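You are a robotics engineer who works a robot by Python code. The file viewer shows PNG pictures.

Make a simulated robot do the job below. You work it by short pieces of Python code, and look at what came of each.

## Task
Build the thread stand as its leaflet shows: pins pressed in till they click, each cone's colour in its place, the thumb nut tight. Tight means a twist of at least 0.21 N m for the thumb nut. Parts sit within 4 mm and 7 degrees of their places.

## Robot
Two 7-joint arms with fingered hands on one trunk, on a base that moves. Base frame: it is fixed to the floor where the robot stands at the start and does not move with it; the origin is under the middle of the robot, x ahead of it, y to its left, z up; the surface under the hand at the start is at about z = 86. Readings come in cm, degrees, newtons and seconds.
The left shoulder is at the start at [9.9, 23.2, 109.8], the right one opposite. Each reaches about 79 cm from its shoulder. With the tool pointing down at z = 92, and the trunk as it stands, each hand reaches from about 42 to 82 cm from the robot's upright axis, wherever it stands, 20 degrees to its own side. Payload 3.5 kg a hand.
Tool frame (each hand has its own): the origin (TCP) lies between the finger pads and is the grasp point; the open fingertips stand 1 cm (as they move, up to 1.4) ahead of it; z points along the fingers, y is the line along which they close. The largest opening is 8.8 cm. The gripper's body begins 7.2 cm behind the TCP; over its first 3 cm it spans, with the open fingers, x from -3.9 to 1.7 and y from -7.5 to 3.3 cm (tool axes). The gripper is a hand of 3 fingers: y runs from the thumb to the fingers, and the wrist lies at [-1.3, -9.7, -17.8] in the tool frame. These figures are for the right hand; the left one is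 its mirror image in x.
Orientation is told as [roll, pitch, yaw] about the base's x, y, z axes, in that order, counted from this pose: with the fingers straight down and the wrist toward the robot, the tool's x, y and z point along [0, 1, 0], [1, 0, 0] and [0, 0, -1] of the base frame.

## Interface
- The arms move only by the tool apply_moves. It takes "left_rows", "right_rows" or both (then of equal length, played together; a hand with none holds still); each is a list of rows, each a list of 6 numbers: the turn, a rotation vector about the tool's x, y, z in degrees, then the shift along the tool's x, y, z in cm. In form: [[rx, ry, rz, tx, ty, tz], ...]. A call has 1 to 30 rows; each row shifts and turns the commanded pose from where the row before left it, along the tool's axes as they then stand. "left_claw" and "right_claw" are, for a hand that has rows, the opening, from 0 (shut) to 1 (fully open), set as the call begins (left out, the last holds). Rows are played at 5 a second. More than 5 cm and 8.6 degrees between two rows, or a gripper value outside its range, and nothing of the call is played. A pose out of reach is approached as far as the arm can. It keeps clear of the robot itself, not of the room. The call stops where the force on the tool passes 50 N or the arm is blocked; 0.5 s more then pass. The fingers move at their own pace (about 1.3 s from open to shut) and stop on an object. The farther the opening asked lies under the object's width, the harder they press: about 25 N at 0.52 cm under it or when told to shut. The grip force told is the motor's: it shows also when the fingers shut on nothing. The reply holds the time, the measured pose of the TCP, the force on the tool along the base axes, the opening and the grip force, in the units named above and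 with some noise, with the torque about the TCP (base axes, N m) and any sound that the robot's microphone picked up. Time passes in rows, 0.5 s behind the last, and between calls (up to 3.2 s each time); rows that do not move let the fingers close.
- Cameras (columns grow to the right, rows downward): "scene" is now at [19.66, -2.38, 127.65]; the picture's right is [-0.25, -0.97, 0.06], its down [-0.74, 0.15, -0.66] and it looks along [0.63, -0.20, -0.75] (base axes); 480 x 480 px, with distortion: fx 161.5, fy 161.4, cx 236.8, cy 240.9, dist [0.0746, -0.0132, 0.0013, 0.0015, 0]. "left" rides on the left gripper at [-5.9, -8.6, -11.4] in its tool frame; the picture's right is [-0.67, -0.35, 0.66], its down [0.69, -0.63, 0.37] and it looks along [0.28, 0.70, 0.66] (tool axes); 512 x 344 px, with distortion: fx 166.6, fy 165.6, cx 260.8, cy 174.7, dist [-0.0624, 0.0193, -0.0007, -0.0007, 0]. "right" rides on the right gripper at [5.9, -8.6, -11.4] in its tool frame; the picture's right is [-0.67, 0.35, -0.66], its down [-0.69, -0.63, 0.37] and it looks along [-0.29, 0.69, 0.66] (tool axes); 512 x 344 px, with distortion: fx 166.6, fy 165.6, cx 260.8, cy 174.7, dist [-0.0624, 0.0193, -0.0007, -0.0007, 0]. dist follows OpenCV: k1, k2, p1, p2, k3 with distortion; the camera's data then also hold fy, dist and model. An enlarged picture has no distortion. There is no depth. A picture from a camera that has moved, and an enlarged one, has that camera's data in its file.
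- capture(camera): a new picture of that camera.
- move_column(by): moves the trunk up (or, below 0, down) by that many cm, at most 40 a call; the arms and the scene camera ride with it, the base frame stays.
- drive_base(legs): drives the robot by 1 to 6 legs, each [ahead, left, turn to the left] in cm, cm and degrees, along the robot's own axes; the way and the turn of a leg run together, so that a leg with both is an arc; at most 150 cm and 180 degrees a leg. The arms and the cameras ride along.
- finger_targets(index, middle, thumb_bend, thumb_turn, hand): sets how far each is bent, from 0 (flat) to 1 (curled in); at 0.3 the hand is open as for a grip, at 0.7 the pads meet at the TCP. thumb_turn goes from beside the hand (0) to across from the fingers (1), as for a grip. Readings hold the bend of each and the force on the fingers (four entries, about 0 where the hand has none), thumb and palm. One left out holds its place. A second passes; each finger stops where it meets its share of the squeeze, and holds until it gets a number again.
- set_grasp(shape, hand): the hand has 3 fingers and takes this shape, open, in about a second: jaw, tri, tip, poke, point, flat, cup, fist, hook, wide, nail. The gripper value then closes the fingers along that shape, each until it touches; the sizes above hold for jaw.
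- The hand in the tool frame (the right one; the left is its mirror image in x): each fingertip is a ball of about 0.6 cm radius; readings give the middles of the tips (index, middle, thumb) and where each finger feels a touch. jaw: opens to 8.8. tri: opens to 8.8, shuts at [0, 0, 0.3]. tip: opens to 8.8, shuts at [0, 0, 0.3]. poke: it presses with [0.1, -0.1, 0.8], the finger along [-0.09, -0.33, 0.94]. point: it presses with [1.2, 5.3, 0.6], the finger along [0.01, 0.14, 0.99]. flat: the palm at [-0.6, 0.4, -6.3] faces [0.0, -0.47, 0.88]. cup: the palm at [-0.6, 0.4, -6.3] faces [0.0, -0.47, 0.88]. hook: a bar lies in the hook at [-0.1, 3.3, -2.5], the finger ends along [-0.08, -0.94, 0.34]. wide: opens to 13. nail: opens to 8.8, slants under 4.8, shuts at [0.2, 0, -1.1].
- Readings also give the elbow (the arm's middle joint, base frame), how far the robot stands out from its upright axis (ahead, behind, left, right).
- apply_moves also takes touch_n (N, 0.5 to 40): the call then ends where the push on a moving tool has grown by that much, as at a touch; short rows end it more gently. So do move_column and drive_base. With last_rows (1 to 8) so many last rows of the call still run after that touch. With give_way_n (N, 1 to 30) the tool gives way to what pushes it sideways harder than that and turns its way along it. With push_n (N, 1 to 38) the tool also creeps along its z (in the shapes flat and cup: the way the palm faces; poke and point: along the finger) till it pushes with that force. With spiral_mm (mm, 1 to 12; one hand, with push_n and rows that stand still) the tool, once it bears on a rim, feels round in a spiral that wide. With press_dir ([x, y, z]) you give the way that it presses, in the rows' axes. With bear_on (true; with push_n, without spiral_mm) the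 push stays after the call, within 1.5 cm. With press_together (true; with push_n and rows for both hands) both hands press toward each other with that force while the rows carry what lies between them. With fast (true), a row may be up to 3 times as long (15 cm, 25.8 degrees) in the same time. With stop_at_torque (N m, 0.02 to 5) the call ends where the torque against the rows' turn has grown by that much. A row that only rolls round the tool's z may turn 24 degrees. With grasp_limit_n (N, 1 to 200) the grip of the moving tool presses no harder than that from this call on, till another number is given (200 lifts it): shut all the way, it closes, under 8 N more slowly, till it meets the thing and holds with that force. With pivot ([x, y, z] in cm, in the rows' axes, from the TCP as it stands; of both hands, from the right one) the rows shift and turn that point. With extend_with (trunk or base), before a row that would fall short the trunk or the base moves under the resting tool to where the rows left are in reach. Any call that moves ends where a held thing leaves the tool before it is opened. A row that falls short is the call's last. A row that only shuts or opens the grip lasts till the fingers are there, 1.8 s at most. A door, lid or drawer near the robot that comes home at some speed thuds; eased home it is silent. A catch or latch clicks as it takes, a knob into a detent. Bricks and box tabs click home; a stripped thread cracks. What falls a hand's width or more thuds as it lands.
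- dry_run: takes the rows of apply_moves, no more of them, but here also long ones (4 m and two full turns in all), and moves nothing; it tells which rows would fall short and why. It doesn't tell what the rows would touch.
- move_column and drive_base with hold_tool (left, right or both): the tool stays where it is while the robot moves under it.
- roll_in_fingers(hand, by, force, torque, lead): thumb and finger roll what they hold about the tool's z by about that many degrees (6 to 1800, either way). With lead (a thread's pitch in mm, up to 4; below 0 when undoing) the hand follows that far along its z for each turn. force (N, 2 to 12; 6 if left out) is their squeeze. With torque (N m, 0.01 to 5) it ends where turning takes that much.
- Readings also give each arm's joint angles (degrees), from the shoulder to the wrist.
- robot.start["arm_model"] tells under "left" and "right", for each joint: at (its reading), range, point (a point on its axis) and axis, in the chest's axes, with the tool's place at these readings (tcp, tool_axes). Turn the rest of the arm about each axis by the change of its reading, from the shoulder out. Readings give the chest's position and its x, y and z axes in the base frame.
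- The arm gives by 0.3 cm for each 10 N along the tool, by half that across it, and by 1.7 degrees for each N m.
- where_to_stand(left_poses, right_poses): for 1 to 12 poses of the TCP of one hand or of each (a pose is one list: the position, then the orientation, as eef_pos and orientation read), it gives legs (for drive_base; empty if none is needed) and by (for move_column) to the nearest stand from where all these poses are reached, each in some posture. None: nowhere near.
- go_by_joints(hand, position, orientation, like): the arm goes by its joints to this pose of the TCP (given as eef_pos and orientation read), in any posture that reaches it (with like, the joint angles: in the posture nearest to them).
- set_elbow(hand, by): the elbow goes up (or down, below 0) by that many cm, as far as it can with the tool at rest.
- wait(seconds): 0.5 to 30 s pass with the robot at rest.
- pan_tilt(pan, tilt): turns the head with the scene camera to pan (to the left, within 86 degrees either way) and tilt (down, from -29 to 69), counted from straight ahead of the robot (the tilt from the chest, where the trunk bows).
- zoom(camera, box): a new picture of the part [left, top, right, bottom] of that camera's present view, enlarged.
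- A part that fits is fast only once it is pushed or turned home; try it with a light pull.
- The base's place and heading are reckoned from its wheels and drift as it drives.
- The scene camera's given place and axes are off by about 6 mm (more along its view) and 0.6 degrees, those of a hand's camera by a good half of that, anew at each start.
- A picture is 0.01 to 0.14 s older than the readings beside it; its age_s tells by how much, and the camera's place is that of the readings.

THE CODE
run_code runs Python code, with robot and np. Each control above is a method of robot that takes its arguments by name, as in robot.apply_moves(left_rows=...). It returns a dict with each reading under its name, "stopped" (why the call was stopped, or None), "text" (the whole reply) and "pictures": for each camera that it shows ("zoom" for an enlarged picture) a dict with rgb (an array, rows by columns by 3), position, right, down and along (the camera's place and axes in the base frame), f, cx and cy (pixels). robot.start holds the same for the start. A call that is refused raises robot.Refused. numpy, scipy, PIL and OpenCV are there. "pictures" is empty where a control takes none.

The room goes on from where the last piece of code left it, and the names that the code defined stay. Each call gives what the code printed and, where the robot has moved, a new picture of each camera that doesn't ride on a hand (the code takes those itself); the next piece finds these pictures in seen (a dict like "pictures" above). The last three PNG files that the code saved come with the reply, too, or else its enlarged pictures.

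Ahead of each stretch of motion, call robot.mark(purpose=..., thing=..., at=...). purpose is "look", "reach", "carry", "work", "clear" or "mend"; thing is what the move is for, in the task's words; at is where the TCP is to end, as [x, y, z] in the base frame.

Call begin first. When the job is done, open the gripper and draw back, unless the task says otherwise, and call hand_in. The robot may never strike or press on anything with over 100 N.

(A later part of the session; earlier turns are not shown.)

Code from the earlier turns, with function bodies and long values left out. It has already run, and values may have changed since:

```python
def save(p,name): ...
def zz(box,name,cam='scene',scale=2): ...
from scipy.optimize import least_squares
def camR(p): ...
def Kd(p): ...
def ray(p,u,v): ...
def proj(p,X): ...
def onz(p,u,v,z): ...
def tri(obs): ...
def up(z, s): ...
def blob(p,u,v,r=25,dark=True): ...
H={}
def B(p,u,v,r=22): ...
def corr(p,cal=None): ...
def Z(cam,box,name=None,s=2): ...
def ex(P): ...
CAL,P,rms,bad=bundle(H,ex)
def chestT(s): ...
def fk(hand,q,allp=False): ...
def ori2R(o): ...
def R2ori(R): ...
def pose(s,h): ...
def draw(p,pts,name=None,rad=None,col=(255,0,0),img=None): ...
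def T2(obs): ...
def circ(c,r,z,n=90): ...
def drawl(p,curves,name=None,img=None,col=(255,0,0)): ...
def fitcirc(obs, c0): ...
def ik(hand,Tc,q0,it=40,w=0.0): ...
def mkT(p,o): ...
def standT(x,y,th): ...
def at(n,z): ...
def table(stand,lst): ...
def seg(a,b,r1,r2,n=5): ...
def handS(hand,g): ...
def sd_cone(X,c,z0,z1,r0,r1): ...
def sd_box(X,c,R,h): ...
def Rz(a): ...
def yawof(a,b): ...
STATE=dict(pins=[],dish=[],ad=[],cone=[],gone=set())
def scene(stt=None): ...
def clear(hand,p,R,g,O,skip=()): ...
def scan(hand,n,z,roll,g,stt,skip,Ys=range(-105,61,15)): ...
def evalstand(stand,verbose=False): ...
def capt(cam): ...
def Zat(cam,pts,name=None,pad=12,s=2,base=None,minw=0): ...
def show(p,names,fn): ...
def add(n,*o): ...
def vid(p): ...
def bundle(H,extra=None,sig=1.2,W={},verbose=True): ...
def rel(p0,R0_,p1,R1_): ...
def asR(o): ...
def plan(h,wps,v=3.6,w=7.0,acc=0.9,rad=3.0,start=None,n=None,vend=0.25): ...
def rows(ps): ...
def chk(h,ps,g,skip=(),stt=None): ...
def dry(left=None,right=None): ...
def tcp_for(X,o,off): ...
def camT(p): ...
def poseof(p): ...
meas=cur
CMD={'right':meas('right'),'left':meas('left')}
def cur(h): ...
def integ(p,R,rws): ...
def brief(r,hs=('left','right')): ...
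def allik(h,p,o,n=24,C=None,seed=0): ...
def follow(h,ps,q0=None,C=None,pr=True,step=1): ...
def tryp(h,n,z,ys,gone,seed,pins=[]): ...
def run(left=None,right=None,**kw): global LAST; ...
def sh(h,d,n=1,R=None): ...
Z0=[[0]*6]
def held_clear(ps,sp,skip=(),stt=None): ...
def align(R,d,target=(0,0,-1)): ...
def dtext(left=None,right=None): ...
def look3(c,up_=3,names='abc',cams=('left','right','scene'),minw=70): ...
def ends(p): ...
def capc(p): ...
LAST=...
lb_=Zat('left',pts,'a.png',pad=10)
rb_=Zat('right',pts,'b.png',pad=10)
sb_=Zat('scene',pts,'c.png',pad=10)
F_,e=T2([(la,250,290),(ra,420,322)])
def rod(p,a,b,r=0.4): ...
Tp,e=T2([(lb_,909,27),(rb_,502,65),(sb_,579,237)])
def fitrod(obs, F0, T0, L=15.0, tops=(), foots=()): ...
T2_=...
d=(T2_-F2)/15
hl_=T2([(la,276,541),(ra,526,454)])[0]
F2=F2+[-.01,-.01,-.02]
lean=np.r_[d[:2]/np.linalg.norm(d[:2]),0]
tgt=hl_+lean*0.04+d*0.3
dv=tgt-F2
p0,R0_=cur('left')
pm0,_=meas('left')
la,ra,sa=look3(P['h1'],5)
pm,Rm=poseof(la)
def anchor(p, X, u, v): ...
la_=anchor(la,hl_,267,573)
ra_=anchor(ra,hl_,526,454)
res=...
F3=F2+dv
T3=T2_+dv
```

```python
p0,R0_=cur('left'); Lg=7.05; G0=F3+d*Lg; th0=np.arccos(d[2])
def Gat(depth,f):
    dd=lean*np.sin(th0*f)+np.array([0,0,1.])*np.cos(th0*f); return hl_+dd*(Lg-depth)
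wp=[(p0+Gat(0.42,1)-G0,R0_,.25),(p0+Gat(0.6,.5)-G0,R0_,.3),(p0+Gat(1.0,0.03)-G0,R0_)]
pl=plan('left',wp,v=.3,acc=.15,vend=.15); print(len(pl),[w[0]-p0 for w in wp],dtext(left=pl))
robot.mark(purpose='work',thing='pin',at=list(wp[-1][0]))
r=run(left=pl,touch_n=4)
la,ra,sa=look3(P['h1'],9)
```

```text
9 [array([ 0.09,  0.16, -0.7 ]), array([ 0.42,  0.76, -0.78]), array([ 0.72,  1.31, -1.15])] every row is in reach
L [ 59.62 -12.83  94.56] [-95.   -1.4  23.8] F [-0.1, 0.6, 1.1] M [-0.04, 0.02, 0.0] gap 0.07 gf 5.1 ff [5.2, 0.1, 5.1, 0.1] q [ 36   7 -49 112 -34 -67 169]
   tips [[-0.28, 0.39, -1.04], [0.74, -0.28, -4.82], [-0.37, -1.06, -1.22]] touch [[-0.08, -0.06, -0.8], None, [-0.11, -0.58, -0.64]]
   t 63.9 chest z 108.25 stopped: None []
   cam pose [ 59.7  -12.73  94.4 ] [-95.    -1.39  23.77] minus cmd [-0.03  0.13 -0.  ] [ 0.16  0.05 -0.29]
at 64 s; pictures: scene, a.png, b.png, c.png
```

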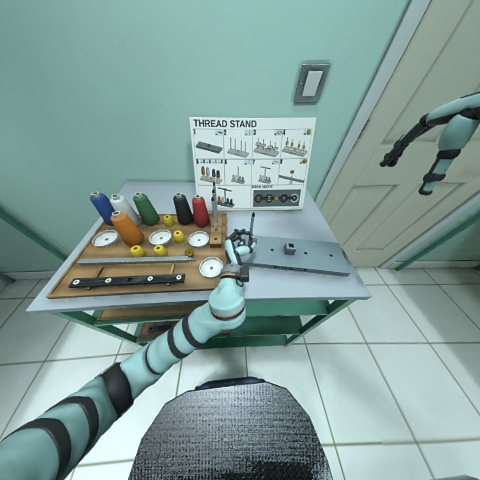

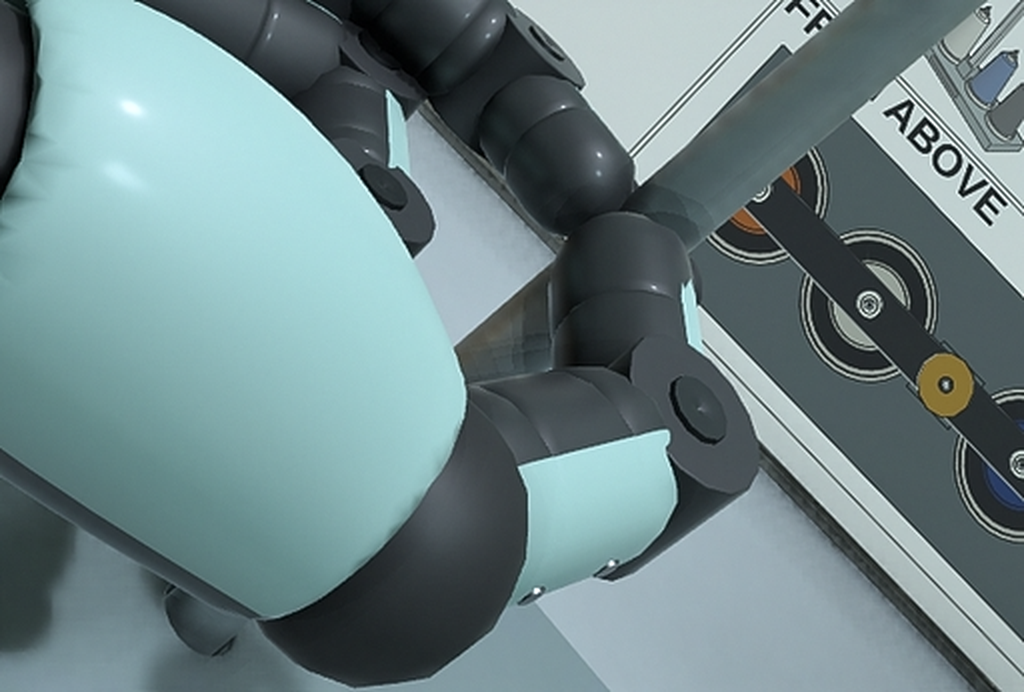

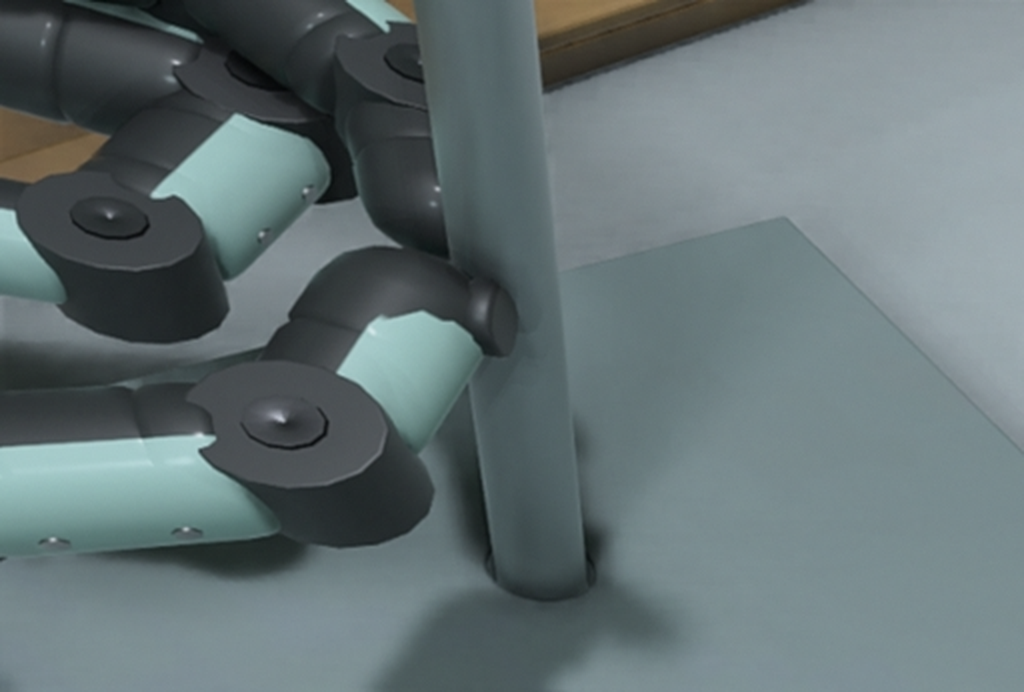

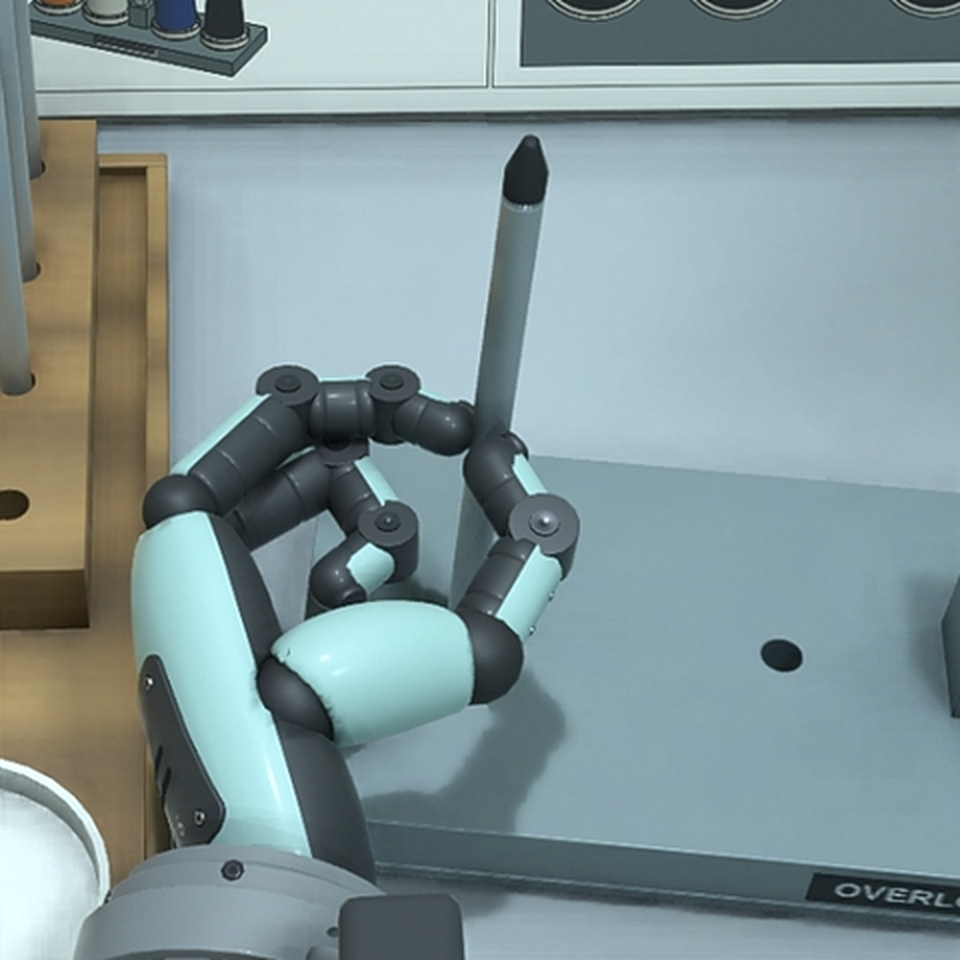

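```python
def pintop(hname,cams=('scene','right'),names='ab'):
    X=P[hname]+[0,0,13.6]; out=[]
    for c,n in zip(cams,names): out.append(Zat(c,[X+[0,0,1],X-[0,0,2]],n+'.png',pad=8,minw=60))
    return out
p0,R0_=cur('left'); print(dtext(left=[(p0,R0_),(p0-[0,0,1.4],R0_)]))
robot.mark(purpose='work',thing='pin',at=list(p0-[0,0,1]))
r=run(left=sh('left',[0,0,-1.3],13),touch_n=7,grasp_limit_n=15)
la,ra,sa=look3(P['h1'],9)
```

```text
every row is in reach
L [ 59.56 -12.91  94.06] [-95.   -1.2  23.6] F [-0.1, 0.5, 0.0] M [-0.04, 0.08, 0.0] gap 0.0 gf 14.9 ff [13.1, 0.0, 13.5, 0.1] q [ 35   6 -49 111 -35 -66 169]
   tips [[-0.35, 0.38, -0.98], [0.74, -0.14, -4.82], [-0.37, -1.05, -1.13]] touch [[-0.36, 0.08, -0.61], None, [-0.17, -0.6, -0.47]]
   t 66.1 chest z 108.24 stopped: stopped in row 8 (left hand): the force on the tool changed by as much as was asked; the commanded pose now lies on the row's line, as far along as the tool got ["stopped in row 8 (left hand): the force on the tool changed by as much as was asked; the commanded pose now lies on the row's line, as far along as the tool got"]
   cam pose [ 59.81 -12.83  93.99] [-95.04  -1.    23.55] minus cmd [0.08 0.02 0.89] [-0.03  0.39 -0.51]
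at 66 s; pictures: scene, a.png, b.png, c.png
```

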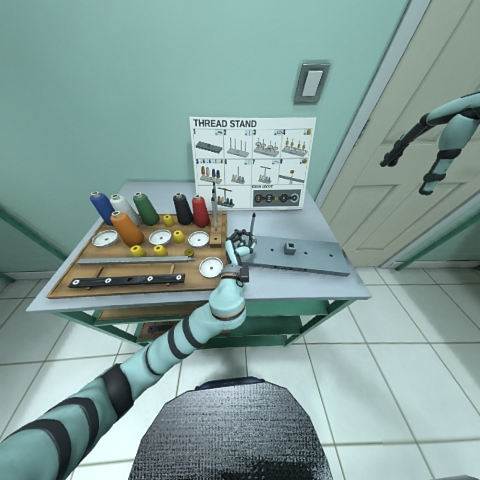

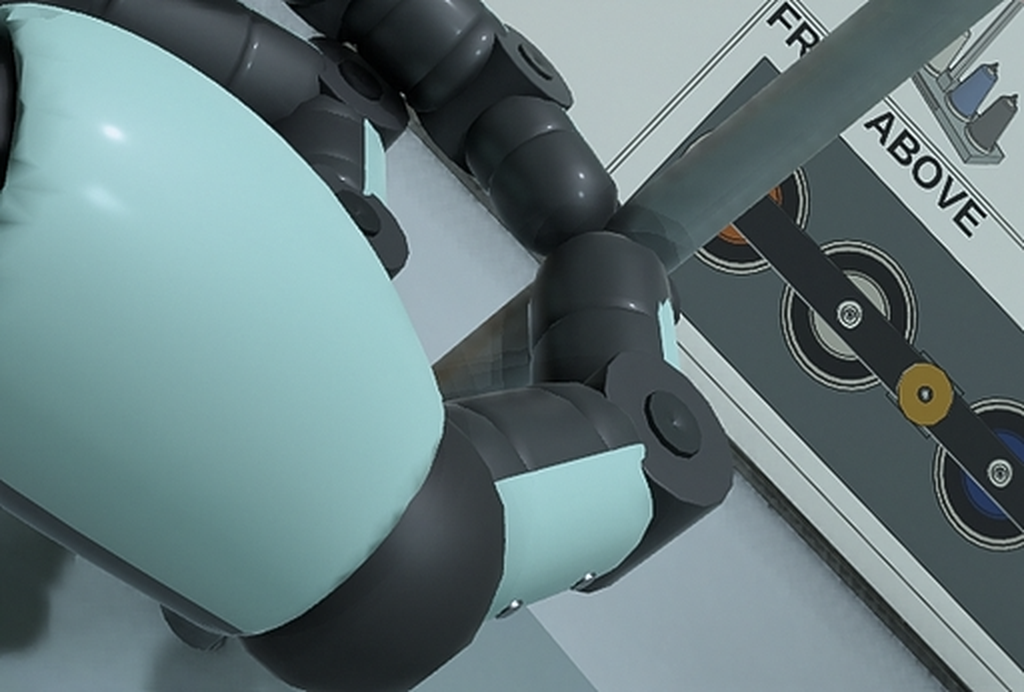

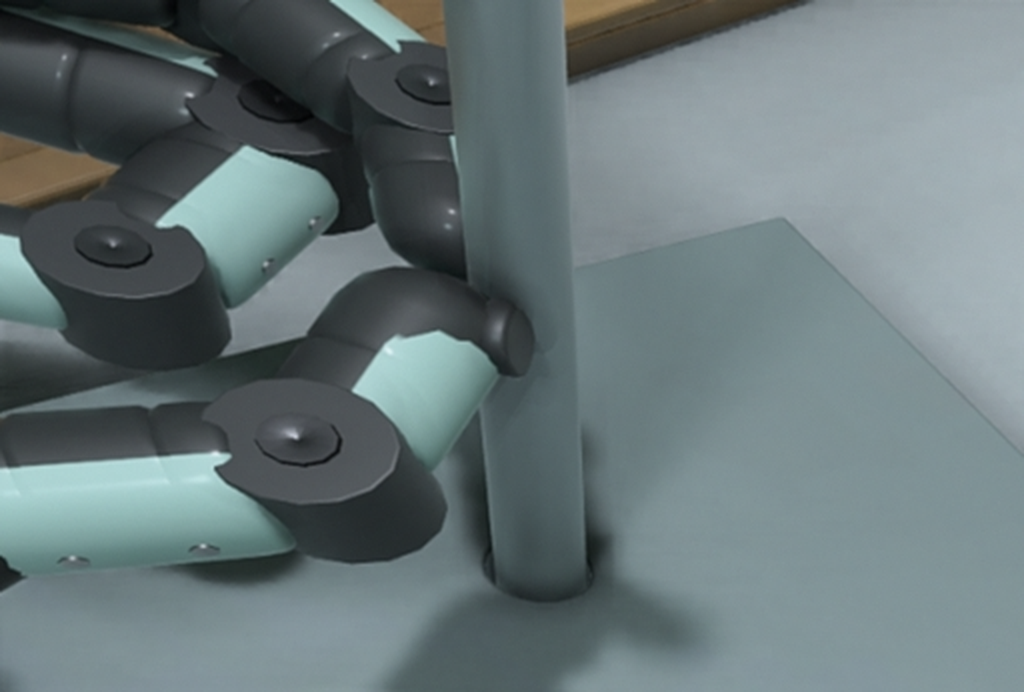

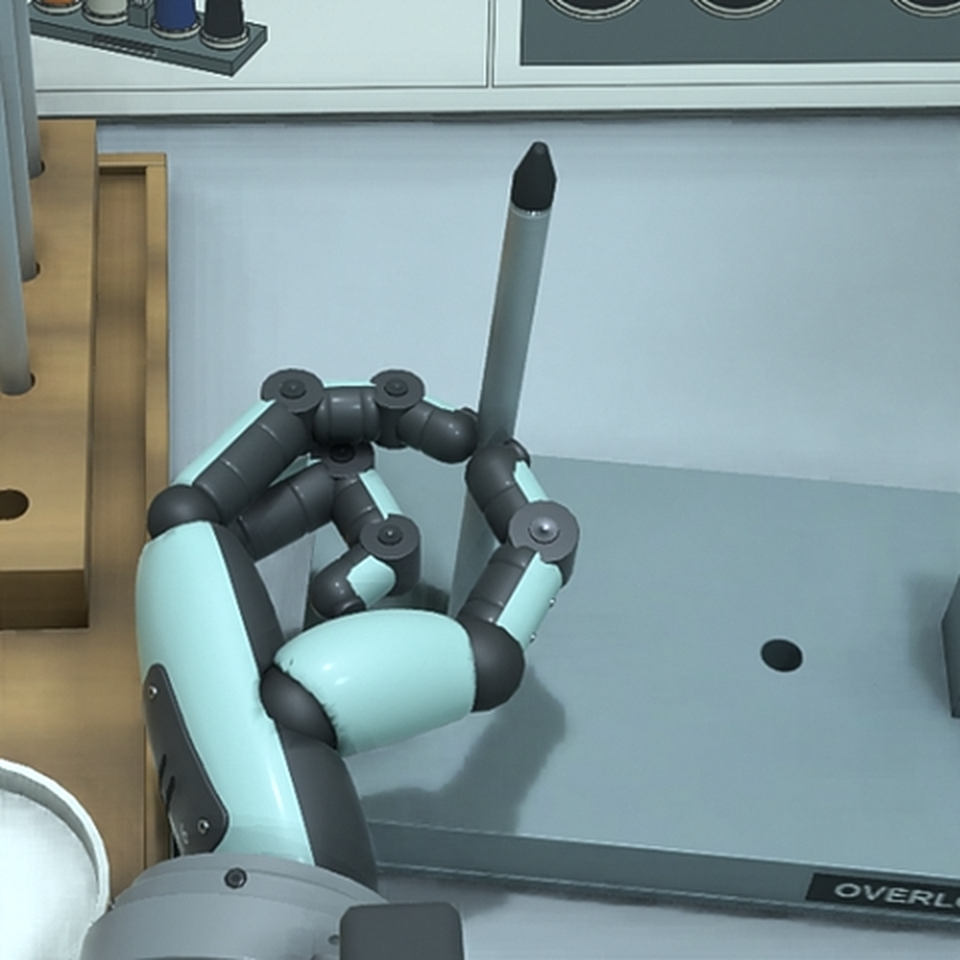

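```python
pm,Rm=meas('left'); wr=pm+Rm@np.array([1.3,-9.7,-17.8])
a=Zat('right',[wr,wr+[0,0,-6],pm,P['h1']],'a.png',pad=20)
b=Zat('scene',[wr,wr+[0,0,-6],pm,P['h1']],'b.png',pad=20)
c=Zat('right',[P['h1']+[0,0,14.5],P['h1']+[0,0,11]],'c.png',pad=8,minw=60); rtop=c
print(wr,LAST['left_elbow'])
```

```text
[43.93 -0.54 90.96] [39.2, 25.62, 79.99]
at 66 s; pictures: a.png, b.png, c.png
```

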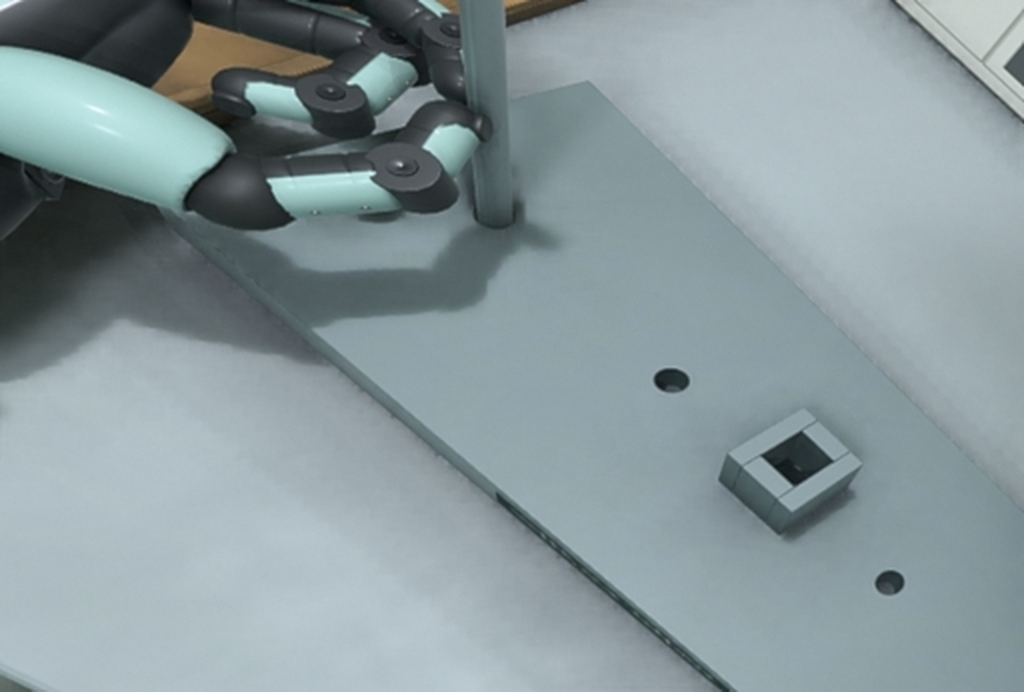

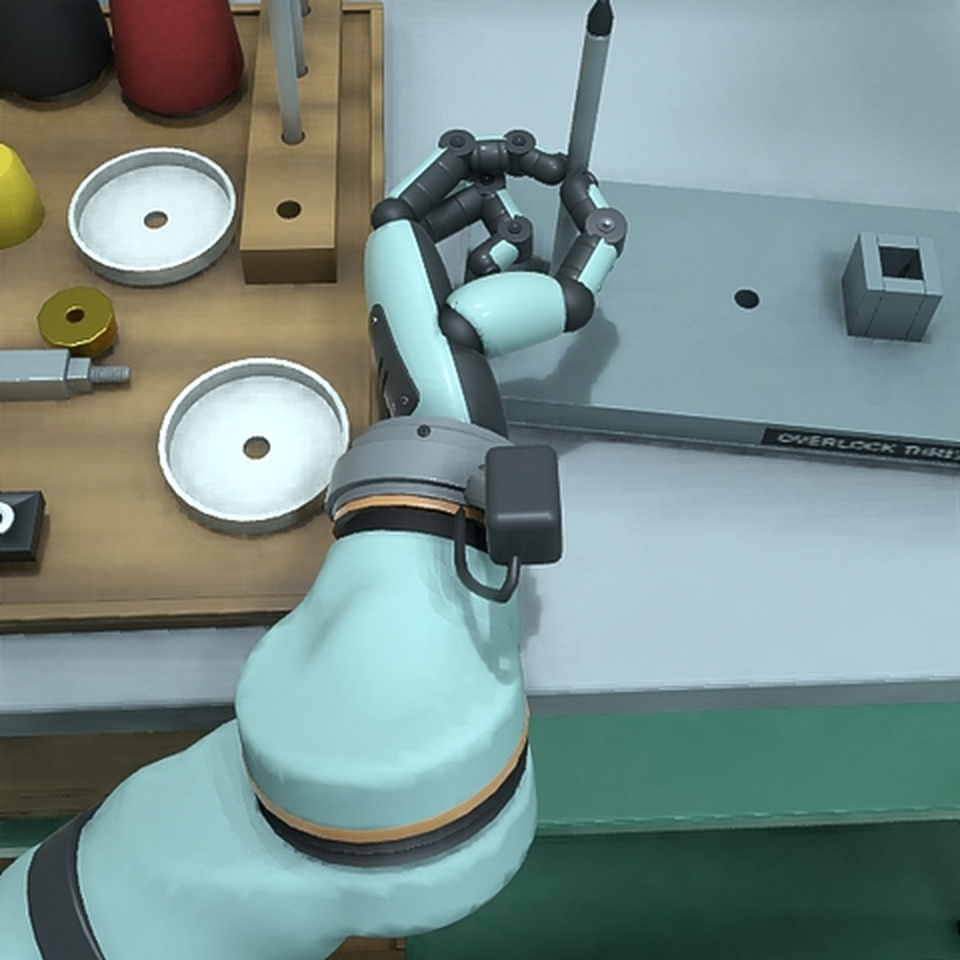

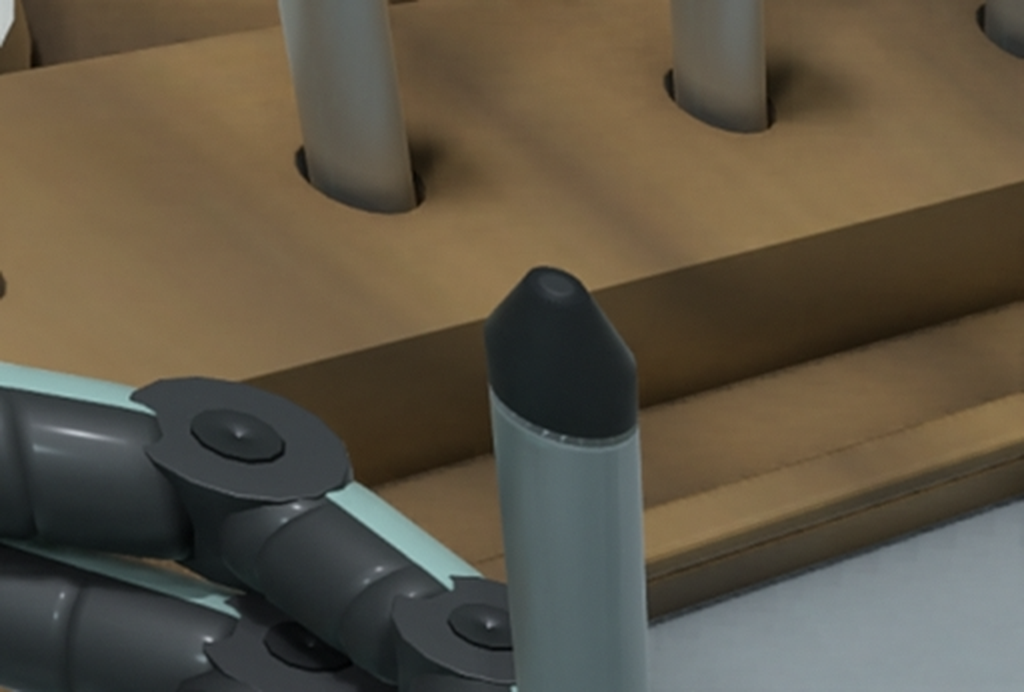

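```python
print(T2([(rtop,556,286),(sa,541,147)]))
R0_=cur('left')[1]; dn=[float(x) for x in R0_.T@np.array([0,0,-1.])]
r=run(left=sh('left',[0,0,-0.6],6)+Z0*2,grasp_limit_n=25)
la,ra,sa=look3(P['h1'],9)
rtop=Zat('right',[P['h1']+[0,0,14.5],P['h1']+[0,0,11]],'a.png',pad=8,minw=60)
```

```text
(array([ 59.18, -12.71, 102.03]), [0.03, 0.03])
L [ 59.56 -12.83  93.85] [-95.3  -1.4  23.7] F [0.78, 0.18, 8.38] M [0.03, 0.02, 0.0] gap 0.0 gf 25.1 ff [22.2, 0.1, 21.8, 0.0] q [ 35   7 -49 111 -36 -65 170]
   tips [[-0.27, 0.4, -0.95], [0.74, -0.14, -4.82], [-0.29, -1.06, -1.03]] touch [[-0.08, 0.03, -0.55], None, [-0.1, -0.58, -0.55]]
   t 67.7 chest z 108.33 stopped: None ['heard: snap']
   cam pose [ 59.64 -12.74  93.83] [-95.24  -1.34  23.67] minus cmd [-0.17  0.09  0.44] [-0.05 -0.39  0.11]
at 68 s; pictures: scene, b.png, c.png, a.png
```

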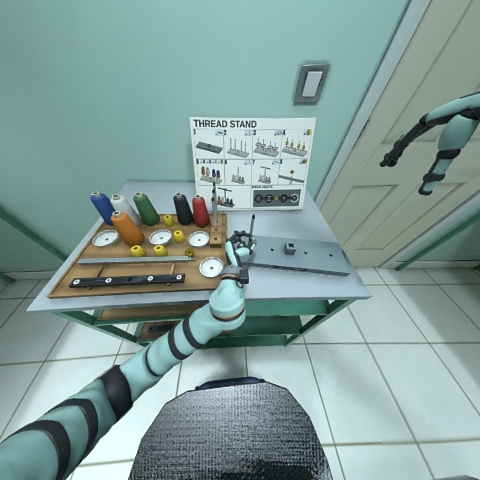

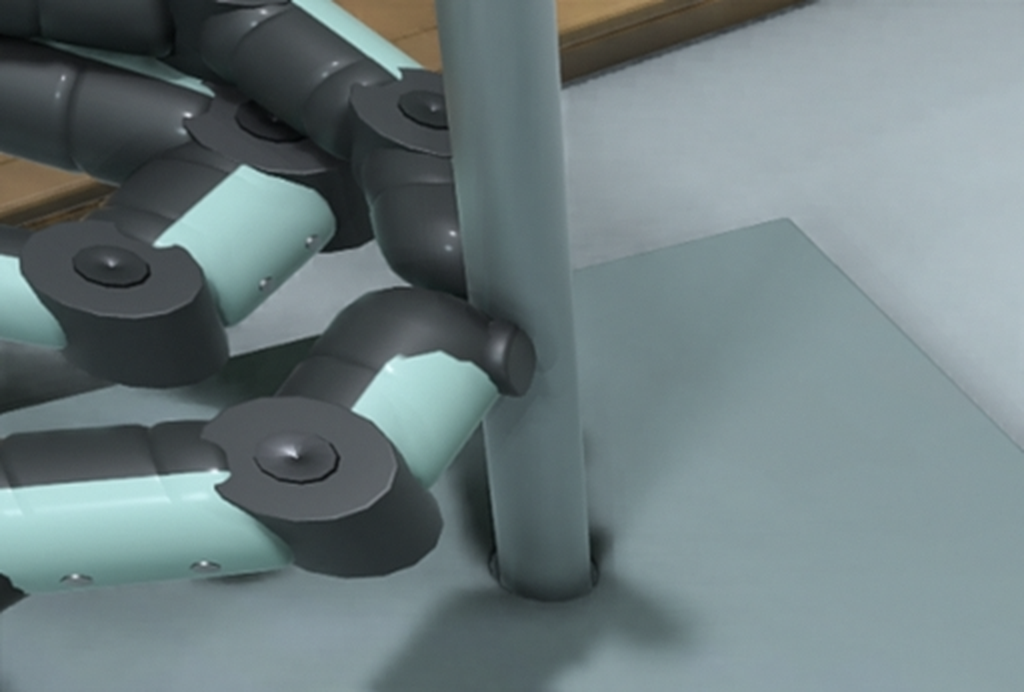

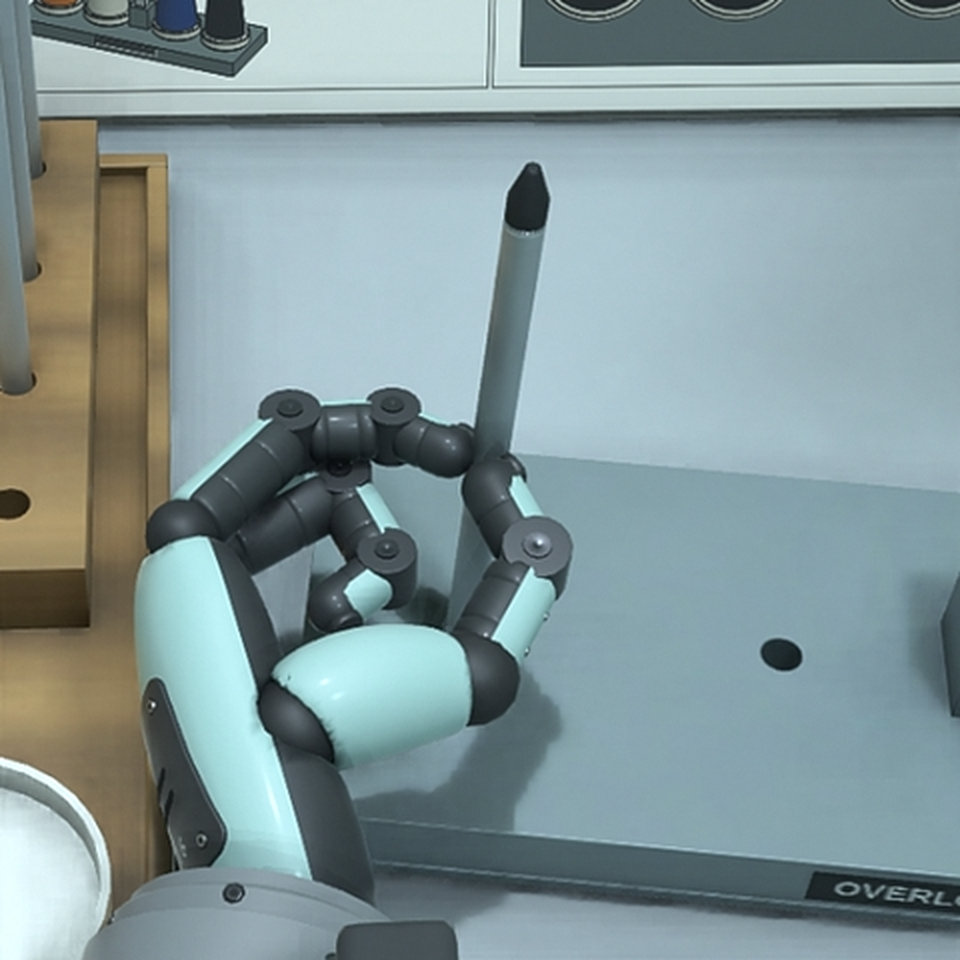

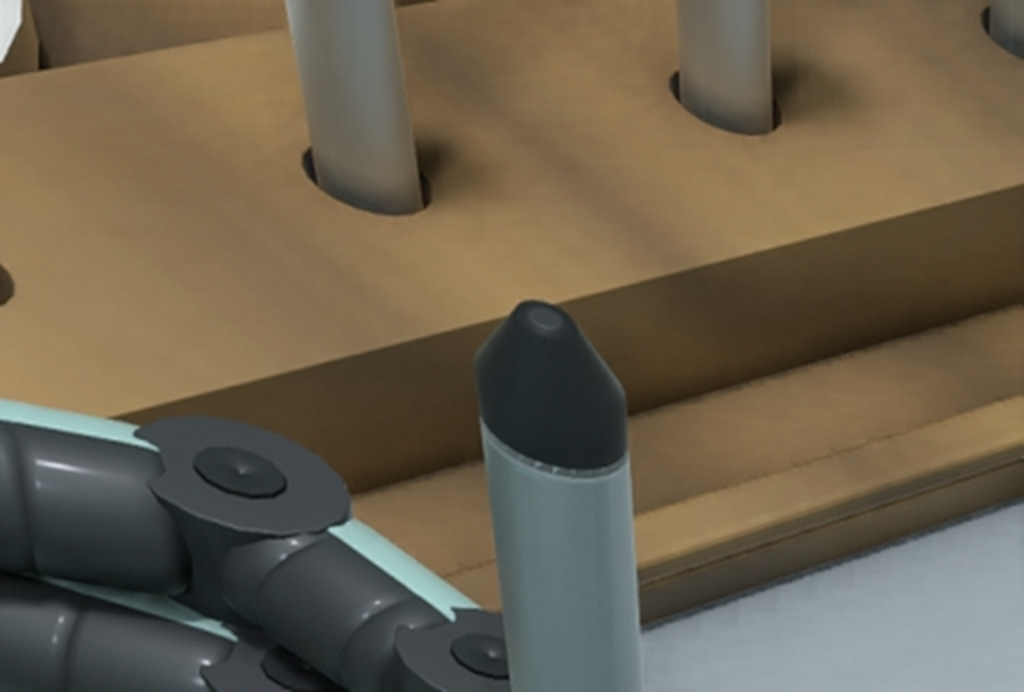

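```python
print(T2([(rtop,543,319),(sa,533,168)]))
r=run(left=sh('left',[0,0,0.5],3)+Z0*3)
la,ra,sa=look3(P['h1'],9)
rtop=Zat('right',[P['h1']+[0,0,14.5],P['h1']+[0,0,11]],'a.png',pad=8,minw=60)
```

```text
(array([ 59.14, -12.57, 101.61]), [0.03, 0.03])
L [ 59.61 -12.76  93.89] [-95.2  -1.2  23.7] F [-0.51, 0.04, -7.95] M [-0.12, 0.03, 0.03] gap 0.0 gf 25.3 ff [20.9, 0.0, 21.7, 0.1] q [ 35   6 -49 111 -35 -66 169]
   tips [[-0.27, 0.4, -0.95], [0.74, -0.14, -4.82], [-0.14, -0.88, -1.12]] touch [[-0.04, 0.09, -0.5], None, [0.04, -0.56, -0.52]]
   t 69.0 chest z 108.19 stopped: None []
   cam pose [ 59.63 -12.75  93.9 ] [-95.08  -1.21  23.57] minus cmd [-0.18  0.09  0.02] [ 0.04 -0.2   0.01]
at 69 s; pictures: scene, b.png, c.png, a.png
```

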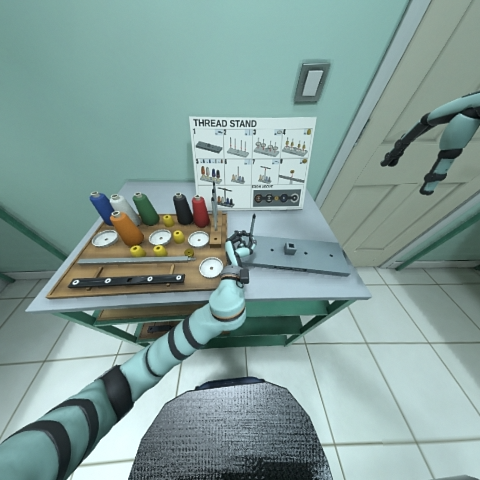

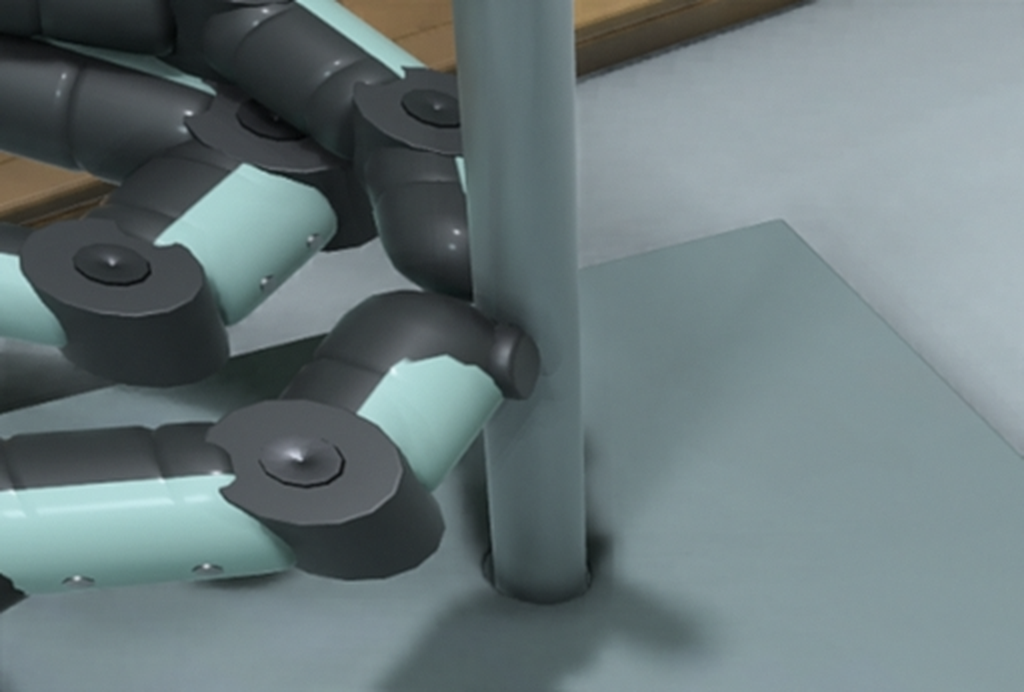

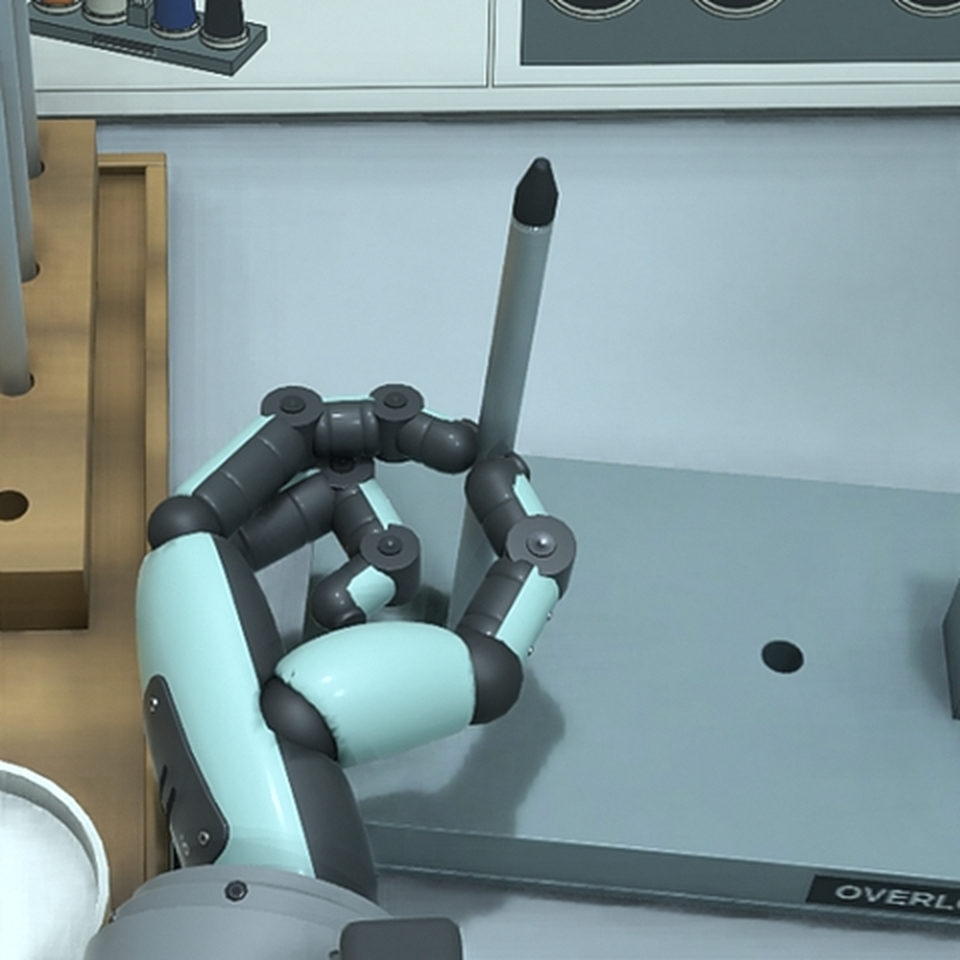

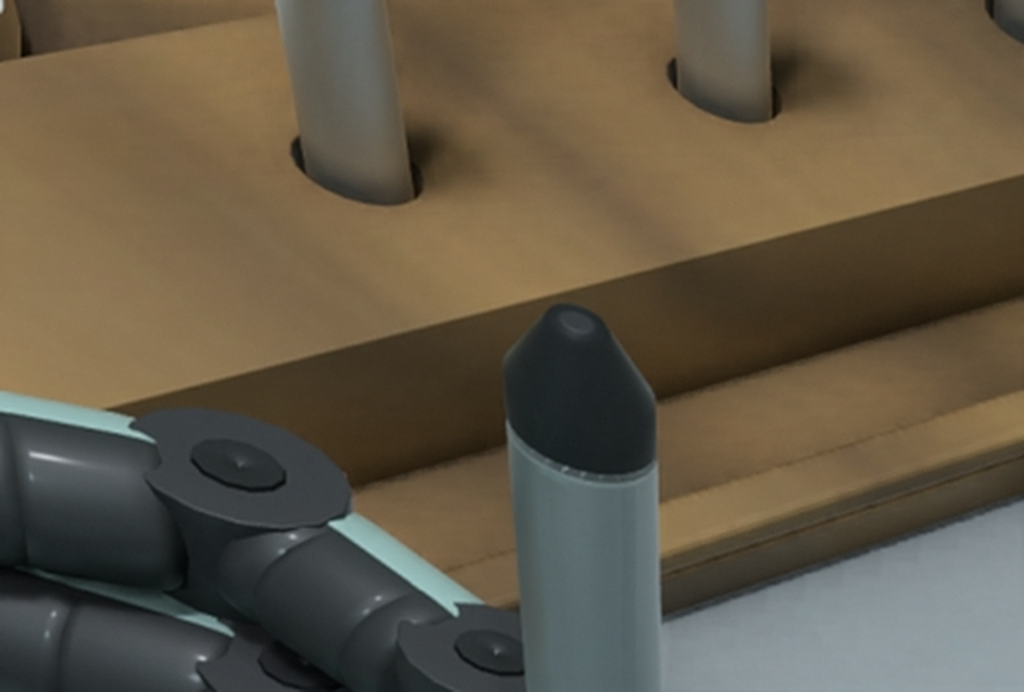

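```python
STATE['pins']=['h1']
p0,R0_=cur('left')
robot.mark(purpose='clear',thing='pin',at=[62,28,108])
r=run(left=sh('left',[0,0,-0.24])+Z0*2,left_claw=0.3)
r=robot.set_grasp(shape='tip',hand='right'); LAST=r; brief(r,['right'])
p0,R0_=cur('left')
pl=plan('left',[(p0-R0_[:,2]*4+[0,0,1.5],R0_,2.5),([56,6,104],[-75,0,5],6),([62,28,108],[-22,0,12])])
print(len(pl),[clear('left',p,R,3,scene()) for p,R in pl[1:8]],dtext(left=pl))
```

```text
L [ 59.64 -12.82  93.74] [-95.   -1.4  23.7] F [0.33, 0.07, -0.09] M [-0.03, 0.0, -0.02] gap 2.11 gf 0.1 ff [0.0, 0.1, 0.0, 0.1] q [ 35   6 -49 111 -36 -65 170]
   tips [[-0.18, 1.67, -1.02], [0.73, -0.26, -4.46], [-0.27, -1.91, -1.02]] touch None
   t 70.1 chest z 108.33 stopped: None []
   cam pose [ 59.62 -12.72  93.75] [-95.11  -1.26  23.76] minus cmd [-0.19  0.11  0.1 ] [ 0.04 -0.26  0.2 ]
R [ 47.05 -32.8  114.15] [ -0.2   0.4 -20.1] F [-0.6, -0.2, 0.6] M [-0.01, 0.01, 0.01] gap 8.73 gf 0.1 ff [0.1, 0.0, 0.1, 0.0] q [ 135  103  -84  121 -116  104 -161]
   tips [[0.04, 4.85, 0.14], [-0.83, -0.33, -3.56], [0.0, -5.02, 0.17]] touch None
   t 71.0 chest z 108.33 stopped: None []
22 [(0.7, 'pin@h1', 24), (1.3, 'pin@h1', 24), (3.1, 'pin@h1', 24), (5.1, 'dishA', 55), (7.2, 'bar', 55), (8.5, 'bar', 55), (10.4, 'bar', 54)] left hand would fall short: row 7, 8, 9, 10, 11, 12, 13, 14, 15, 16, 17, 18, 19, 20, 21 (row 7: joint 4 at its end (1 is at the shoulder); short by 2.4 cm and 4.0 degrees; another posture of the arm reaches the last pose; with extend_with the robot looks for a
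at 71 s; pictures: scene
```

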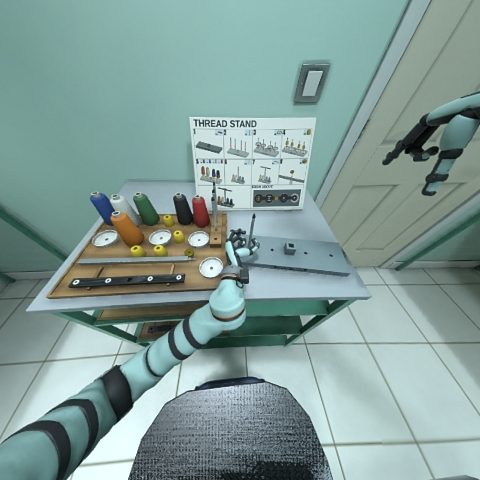

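```python
CMD['right']=(np.array([47,-33,114.]),ori2R([0,0,-20]))
pl=plan('left',[(p0-R0_[:,2]*3.5+[0,0,2],R0_,2.5),([59.5,-3,105],[-55,0,0],5),([67,15,108],[-25,0,5],8),([72,33,108],[-20,0,15])])
oP=[0,-5,-60]; gP=tcp_for(at('p2t',P['p2t'][2]-2.1),oP,[0.03,0,0.28])
pr=plan('right',[(gP+[0,0,4.4],oP)],n=20)
pr=[pr[0]]*5+pr
print(len(pl),len(pr),min((clear('left',p,R,3,scene()),i) for i,(p,R) in enumerate(pl[3:])),chk('right',pr,3),dtext(left=pl,right=pr))
def handgap(a,b):
    n=max(len(a),len(b)); out=[]
    for i in range(n):
        (p,R),(q,Q)=a[min(i,len(a)-1)],b[min(i,len(b)-1)]; A=handS('left',4);Bb=handS('right',4)
        X=p+A[:,:3]@R.T; Y=q+Bb[:,:3]@Q.T; out.append(round(float((np.linalg.norm(X[:,None]-Y[None],axis=2)-A[:,3][:,None]-Bb[:,3][None]).min())))
    return out
print(handgap(pl,pr))
```

```text
25 26 ((2.1, 'pin@h1', 24), 0) ((1.9, 'p2', 24), 24) every row is in reach
[28, 28, 28, 28, 28, 28, 27, 25, 23, 21, 19, 17, 16, 15, 15, 14, 14, 14, 15, 15, 17, 17, 18, 17, 17, 17]
at 71 s; pictures: scene
```

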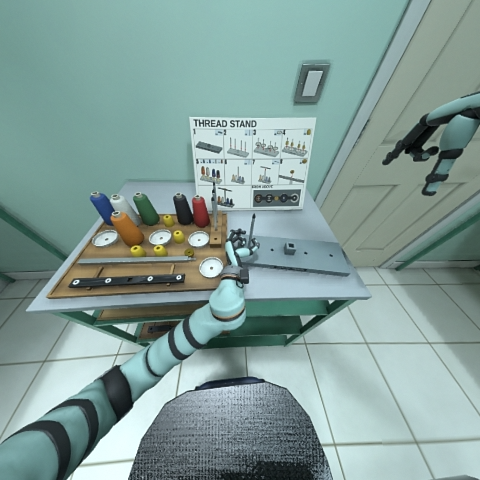

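```python
robot.mark(purpose='reach',thing='pin',at=list(gP))
r=run(left=pl,right=rows(pr)+Z0*2,right_claw=0.25)
print(r['left_elbow'],r['right_elbow'])
pm,Rm=cur('right')
pts=[pm+Rm@np.array(x) for x in ([0,2.5,0],[0,-2.5,0],[0,0,-3],[0,0,6])]
rp=Zat('right',pts+[P['p3t'],P['p2b']],'a.png',pad=10); sp_=Zat('scene',pts,'b.png',pad=8)
sb2=Zat('scene',[P[n] for n in ('cFL','cBL','cFR','cBR')]+[P['h1']+[0,0,14]],pad=4); show(sb2,H,'c.png')
```

```text
L [ 60.33  -0.26 105.17] [-51.4  -0.6   1.6] F [0.6, -0.2, 0.6] M [-0.01, 0.0, -0.01] gap 2.64 gf 0.1 ff [0.0, 0.0, 0.0, 0.1] q [  59   20  -12  135   80 -135  141]
   tips [[-0.05, 1.88, -1.08], [0.65, -0.3, -4.01], [-0.06, -1.96, -1.12]] touch None
R [ 52.62 -26.16 111.79] [ -0.6  -0.9 -29.6] F [0.3, -0.5, 0.5] M [0.02, 0.01, -0.03] gap 2.12 gf 0.1 ff [0.0, 0.1, 0.0, 0.0] q [ 132   85  -85  121 -126  108 -138]
   tips [[0.0, 1.58, 0.29], [-0.81, -0.34, -3.97], [-0.03, -1.82, 0.32]] touch None
   t 73.9 chest z 108.34 stopped: stopped in row 13 (left hand): the arm was blocked; the commanded pose is now the measured one ['the left forearm leant on something, up to 30 N', 'stops so far: 1', 'stopped in row 13 (left hand): the arm was blocked; the commanded pose is now the measured one']
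   cam pose [ 60.44  -0.25 104.98] [-51.24  -0.43   1.55] minus cmd [-11.56 -33.25  -3.02] [-30.93  -4.93 -13.23]
   cam pose [ 52.53 -26.1  111.69] [ -0.48  -0.79 -29.68] minus cmd [-16.64 -21.44   7.34] [ 2.66  3.37 30.28]
[52.1, 27.91, 90.1] [22.56, -41.54, 124.28]
at 74 s; pictures: scene, a.png, b.png, c.png
```

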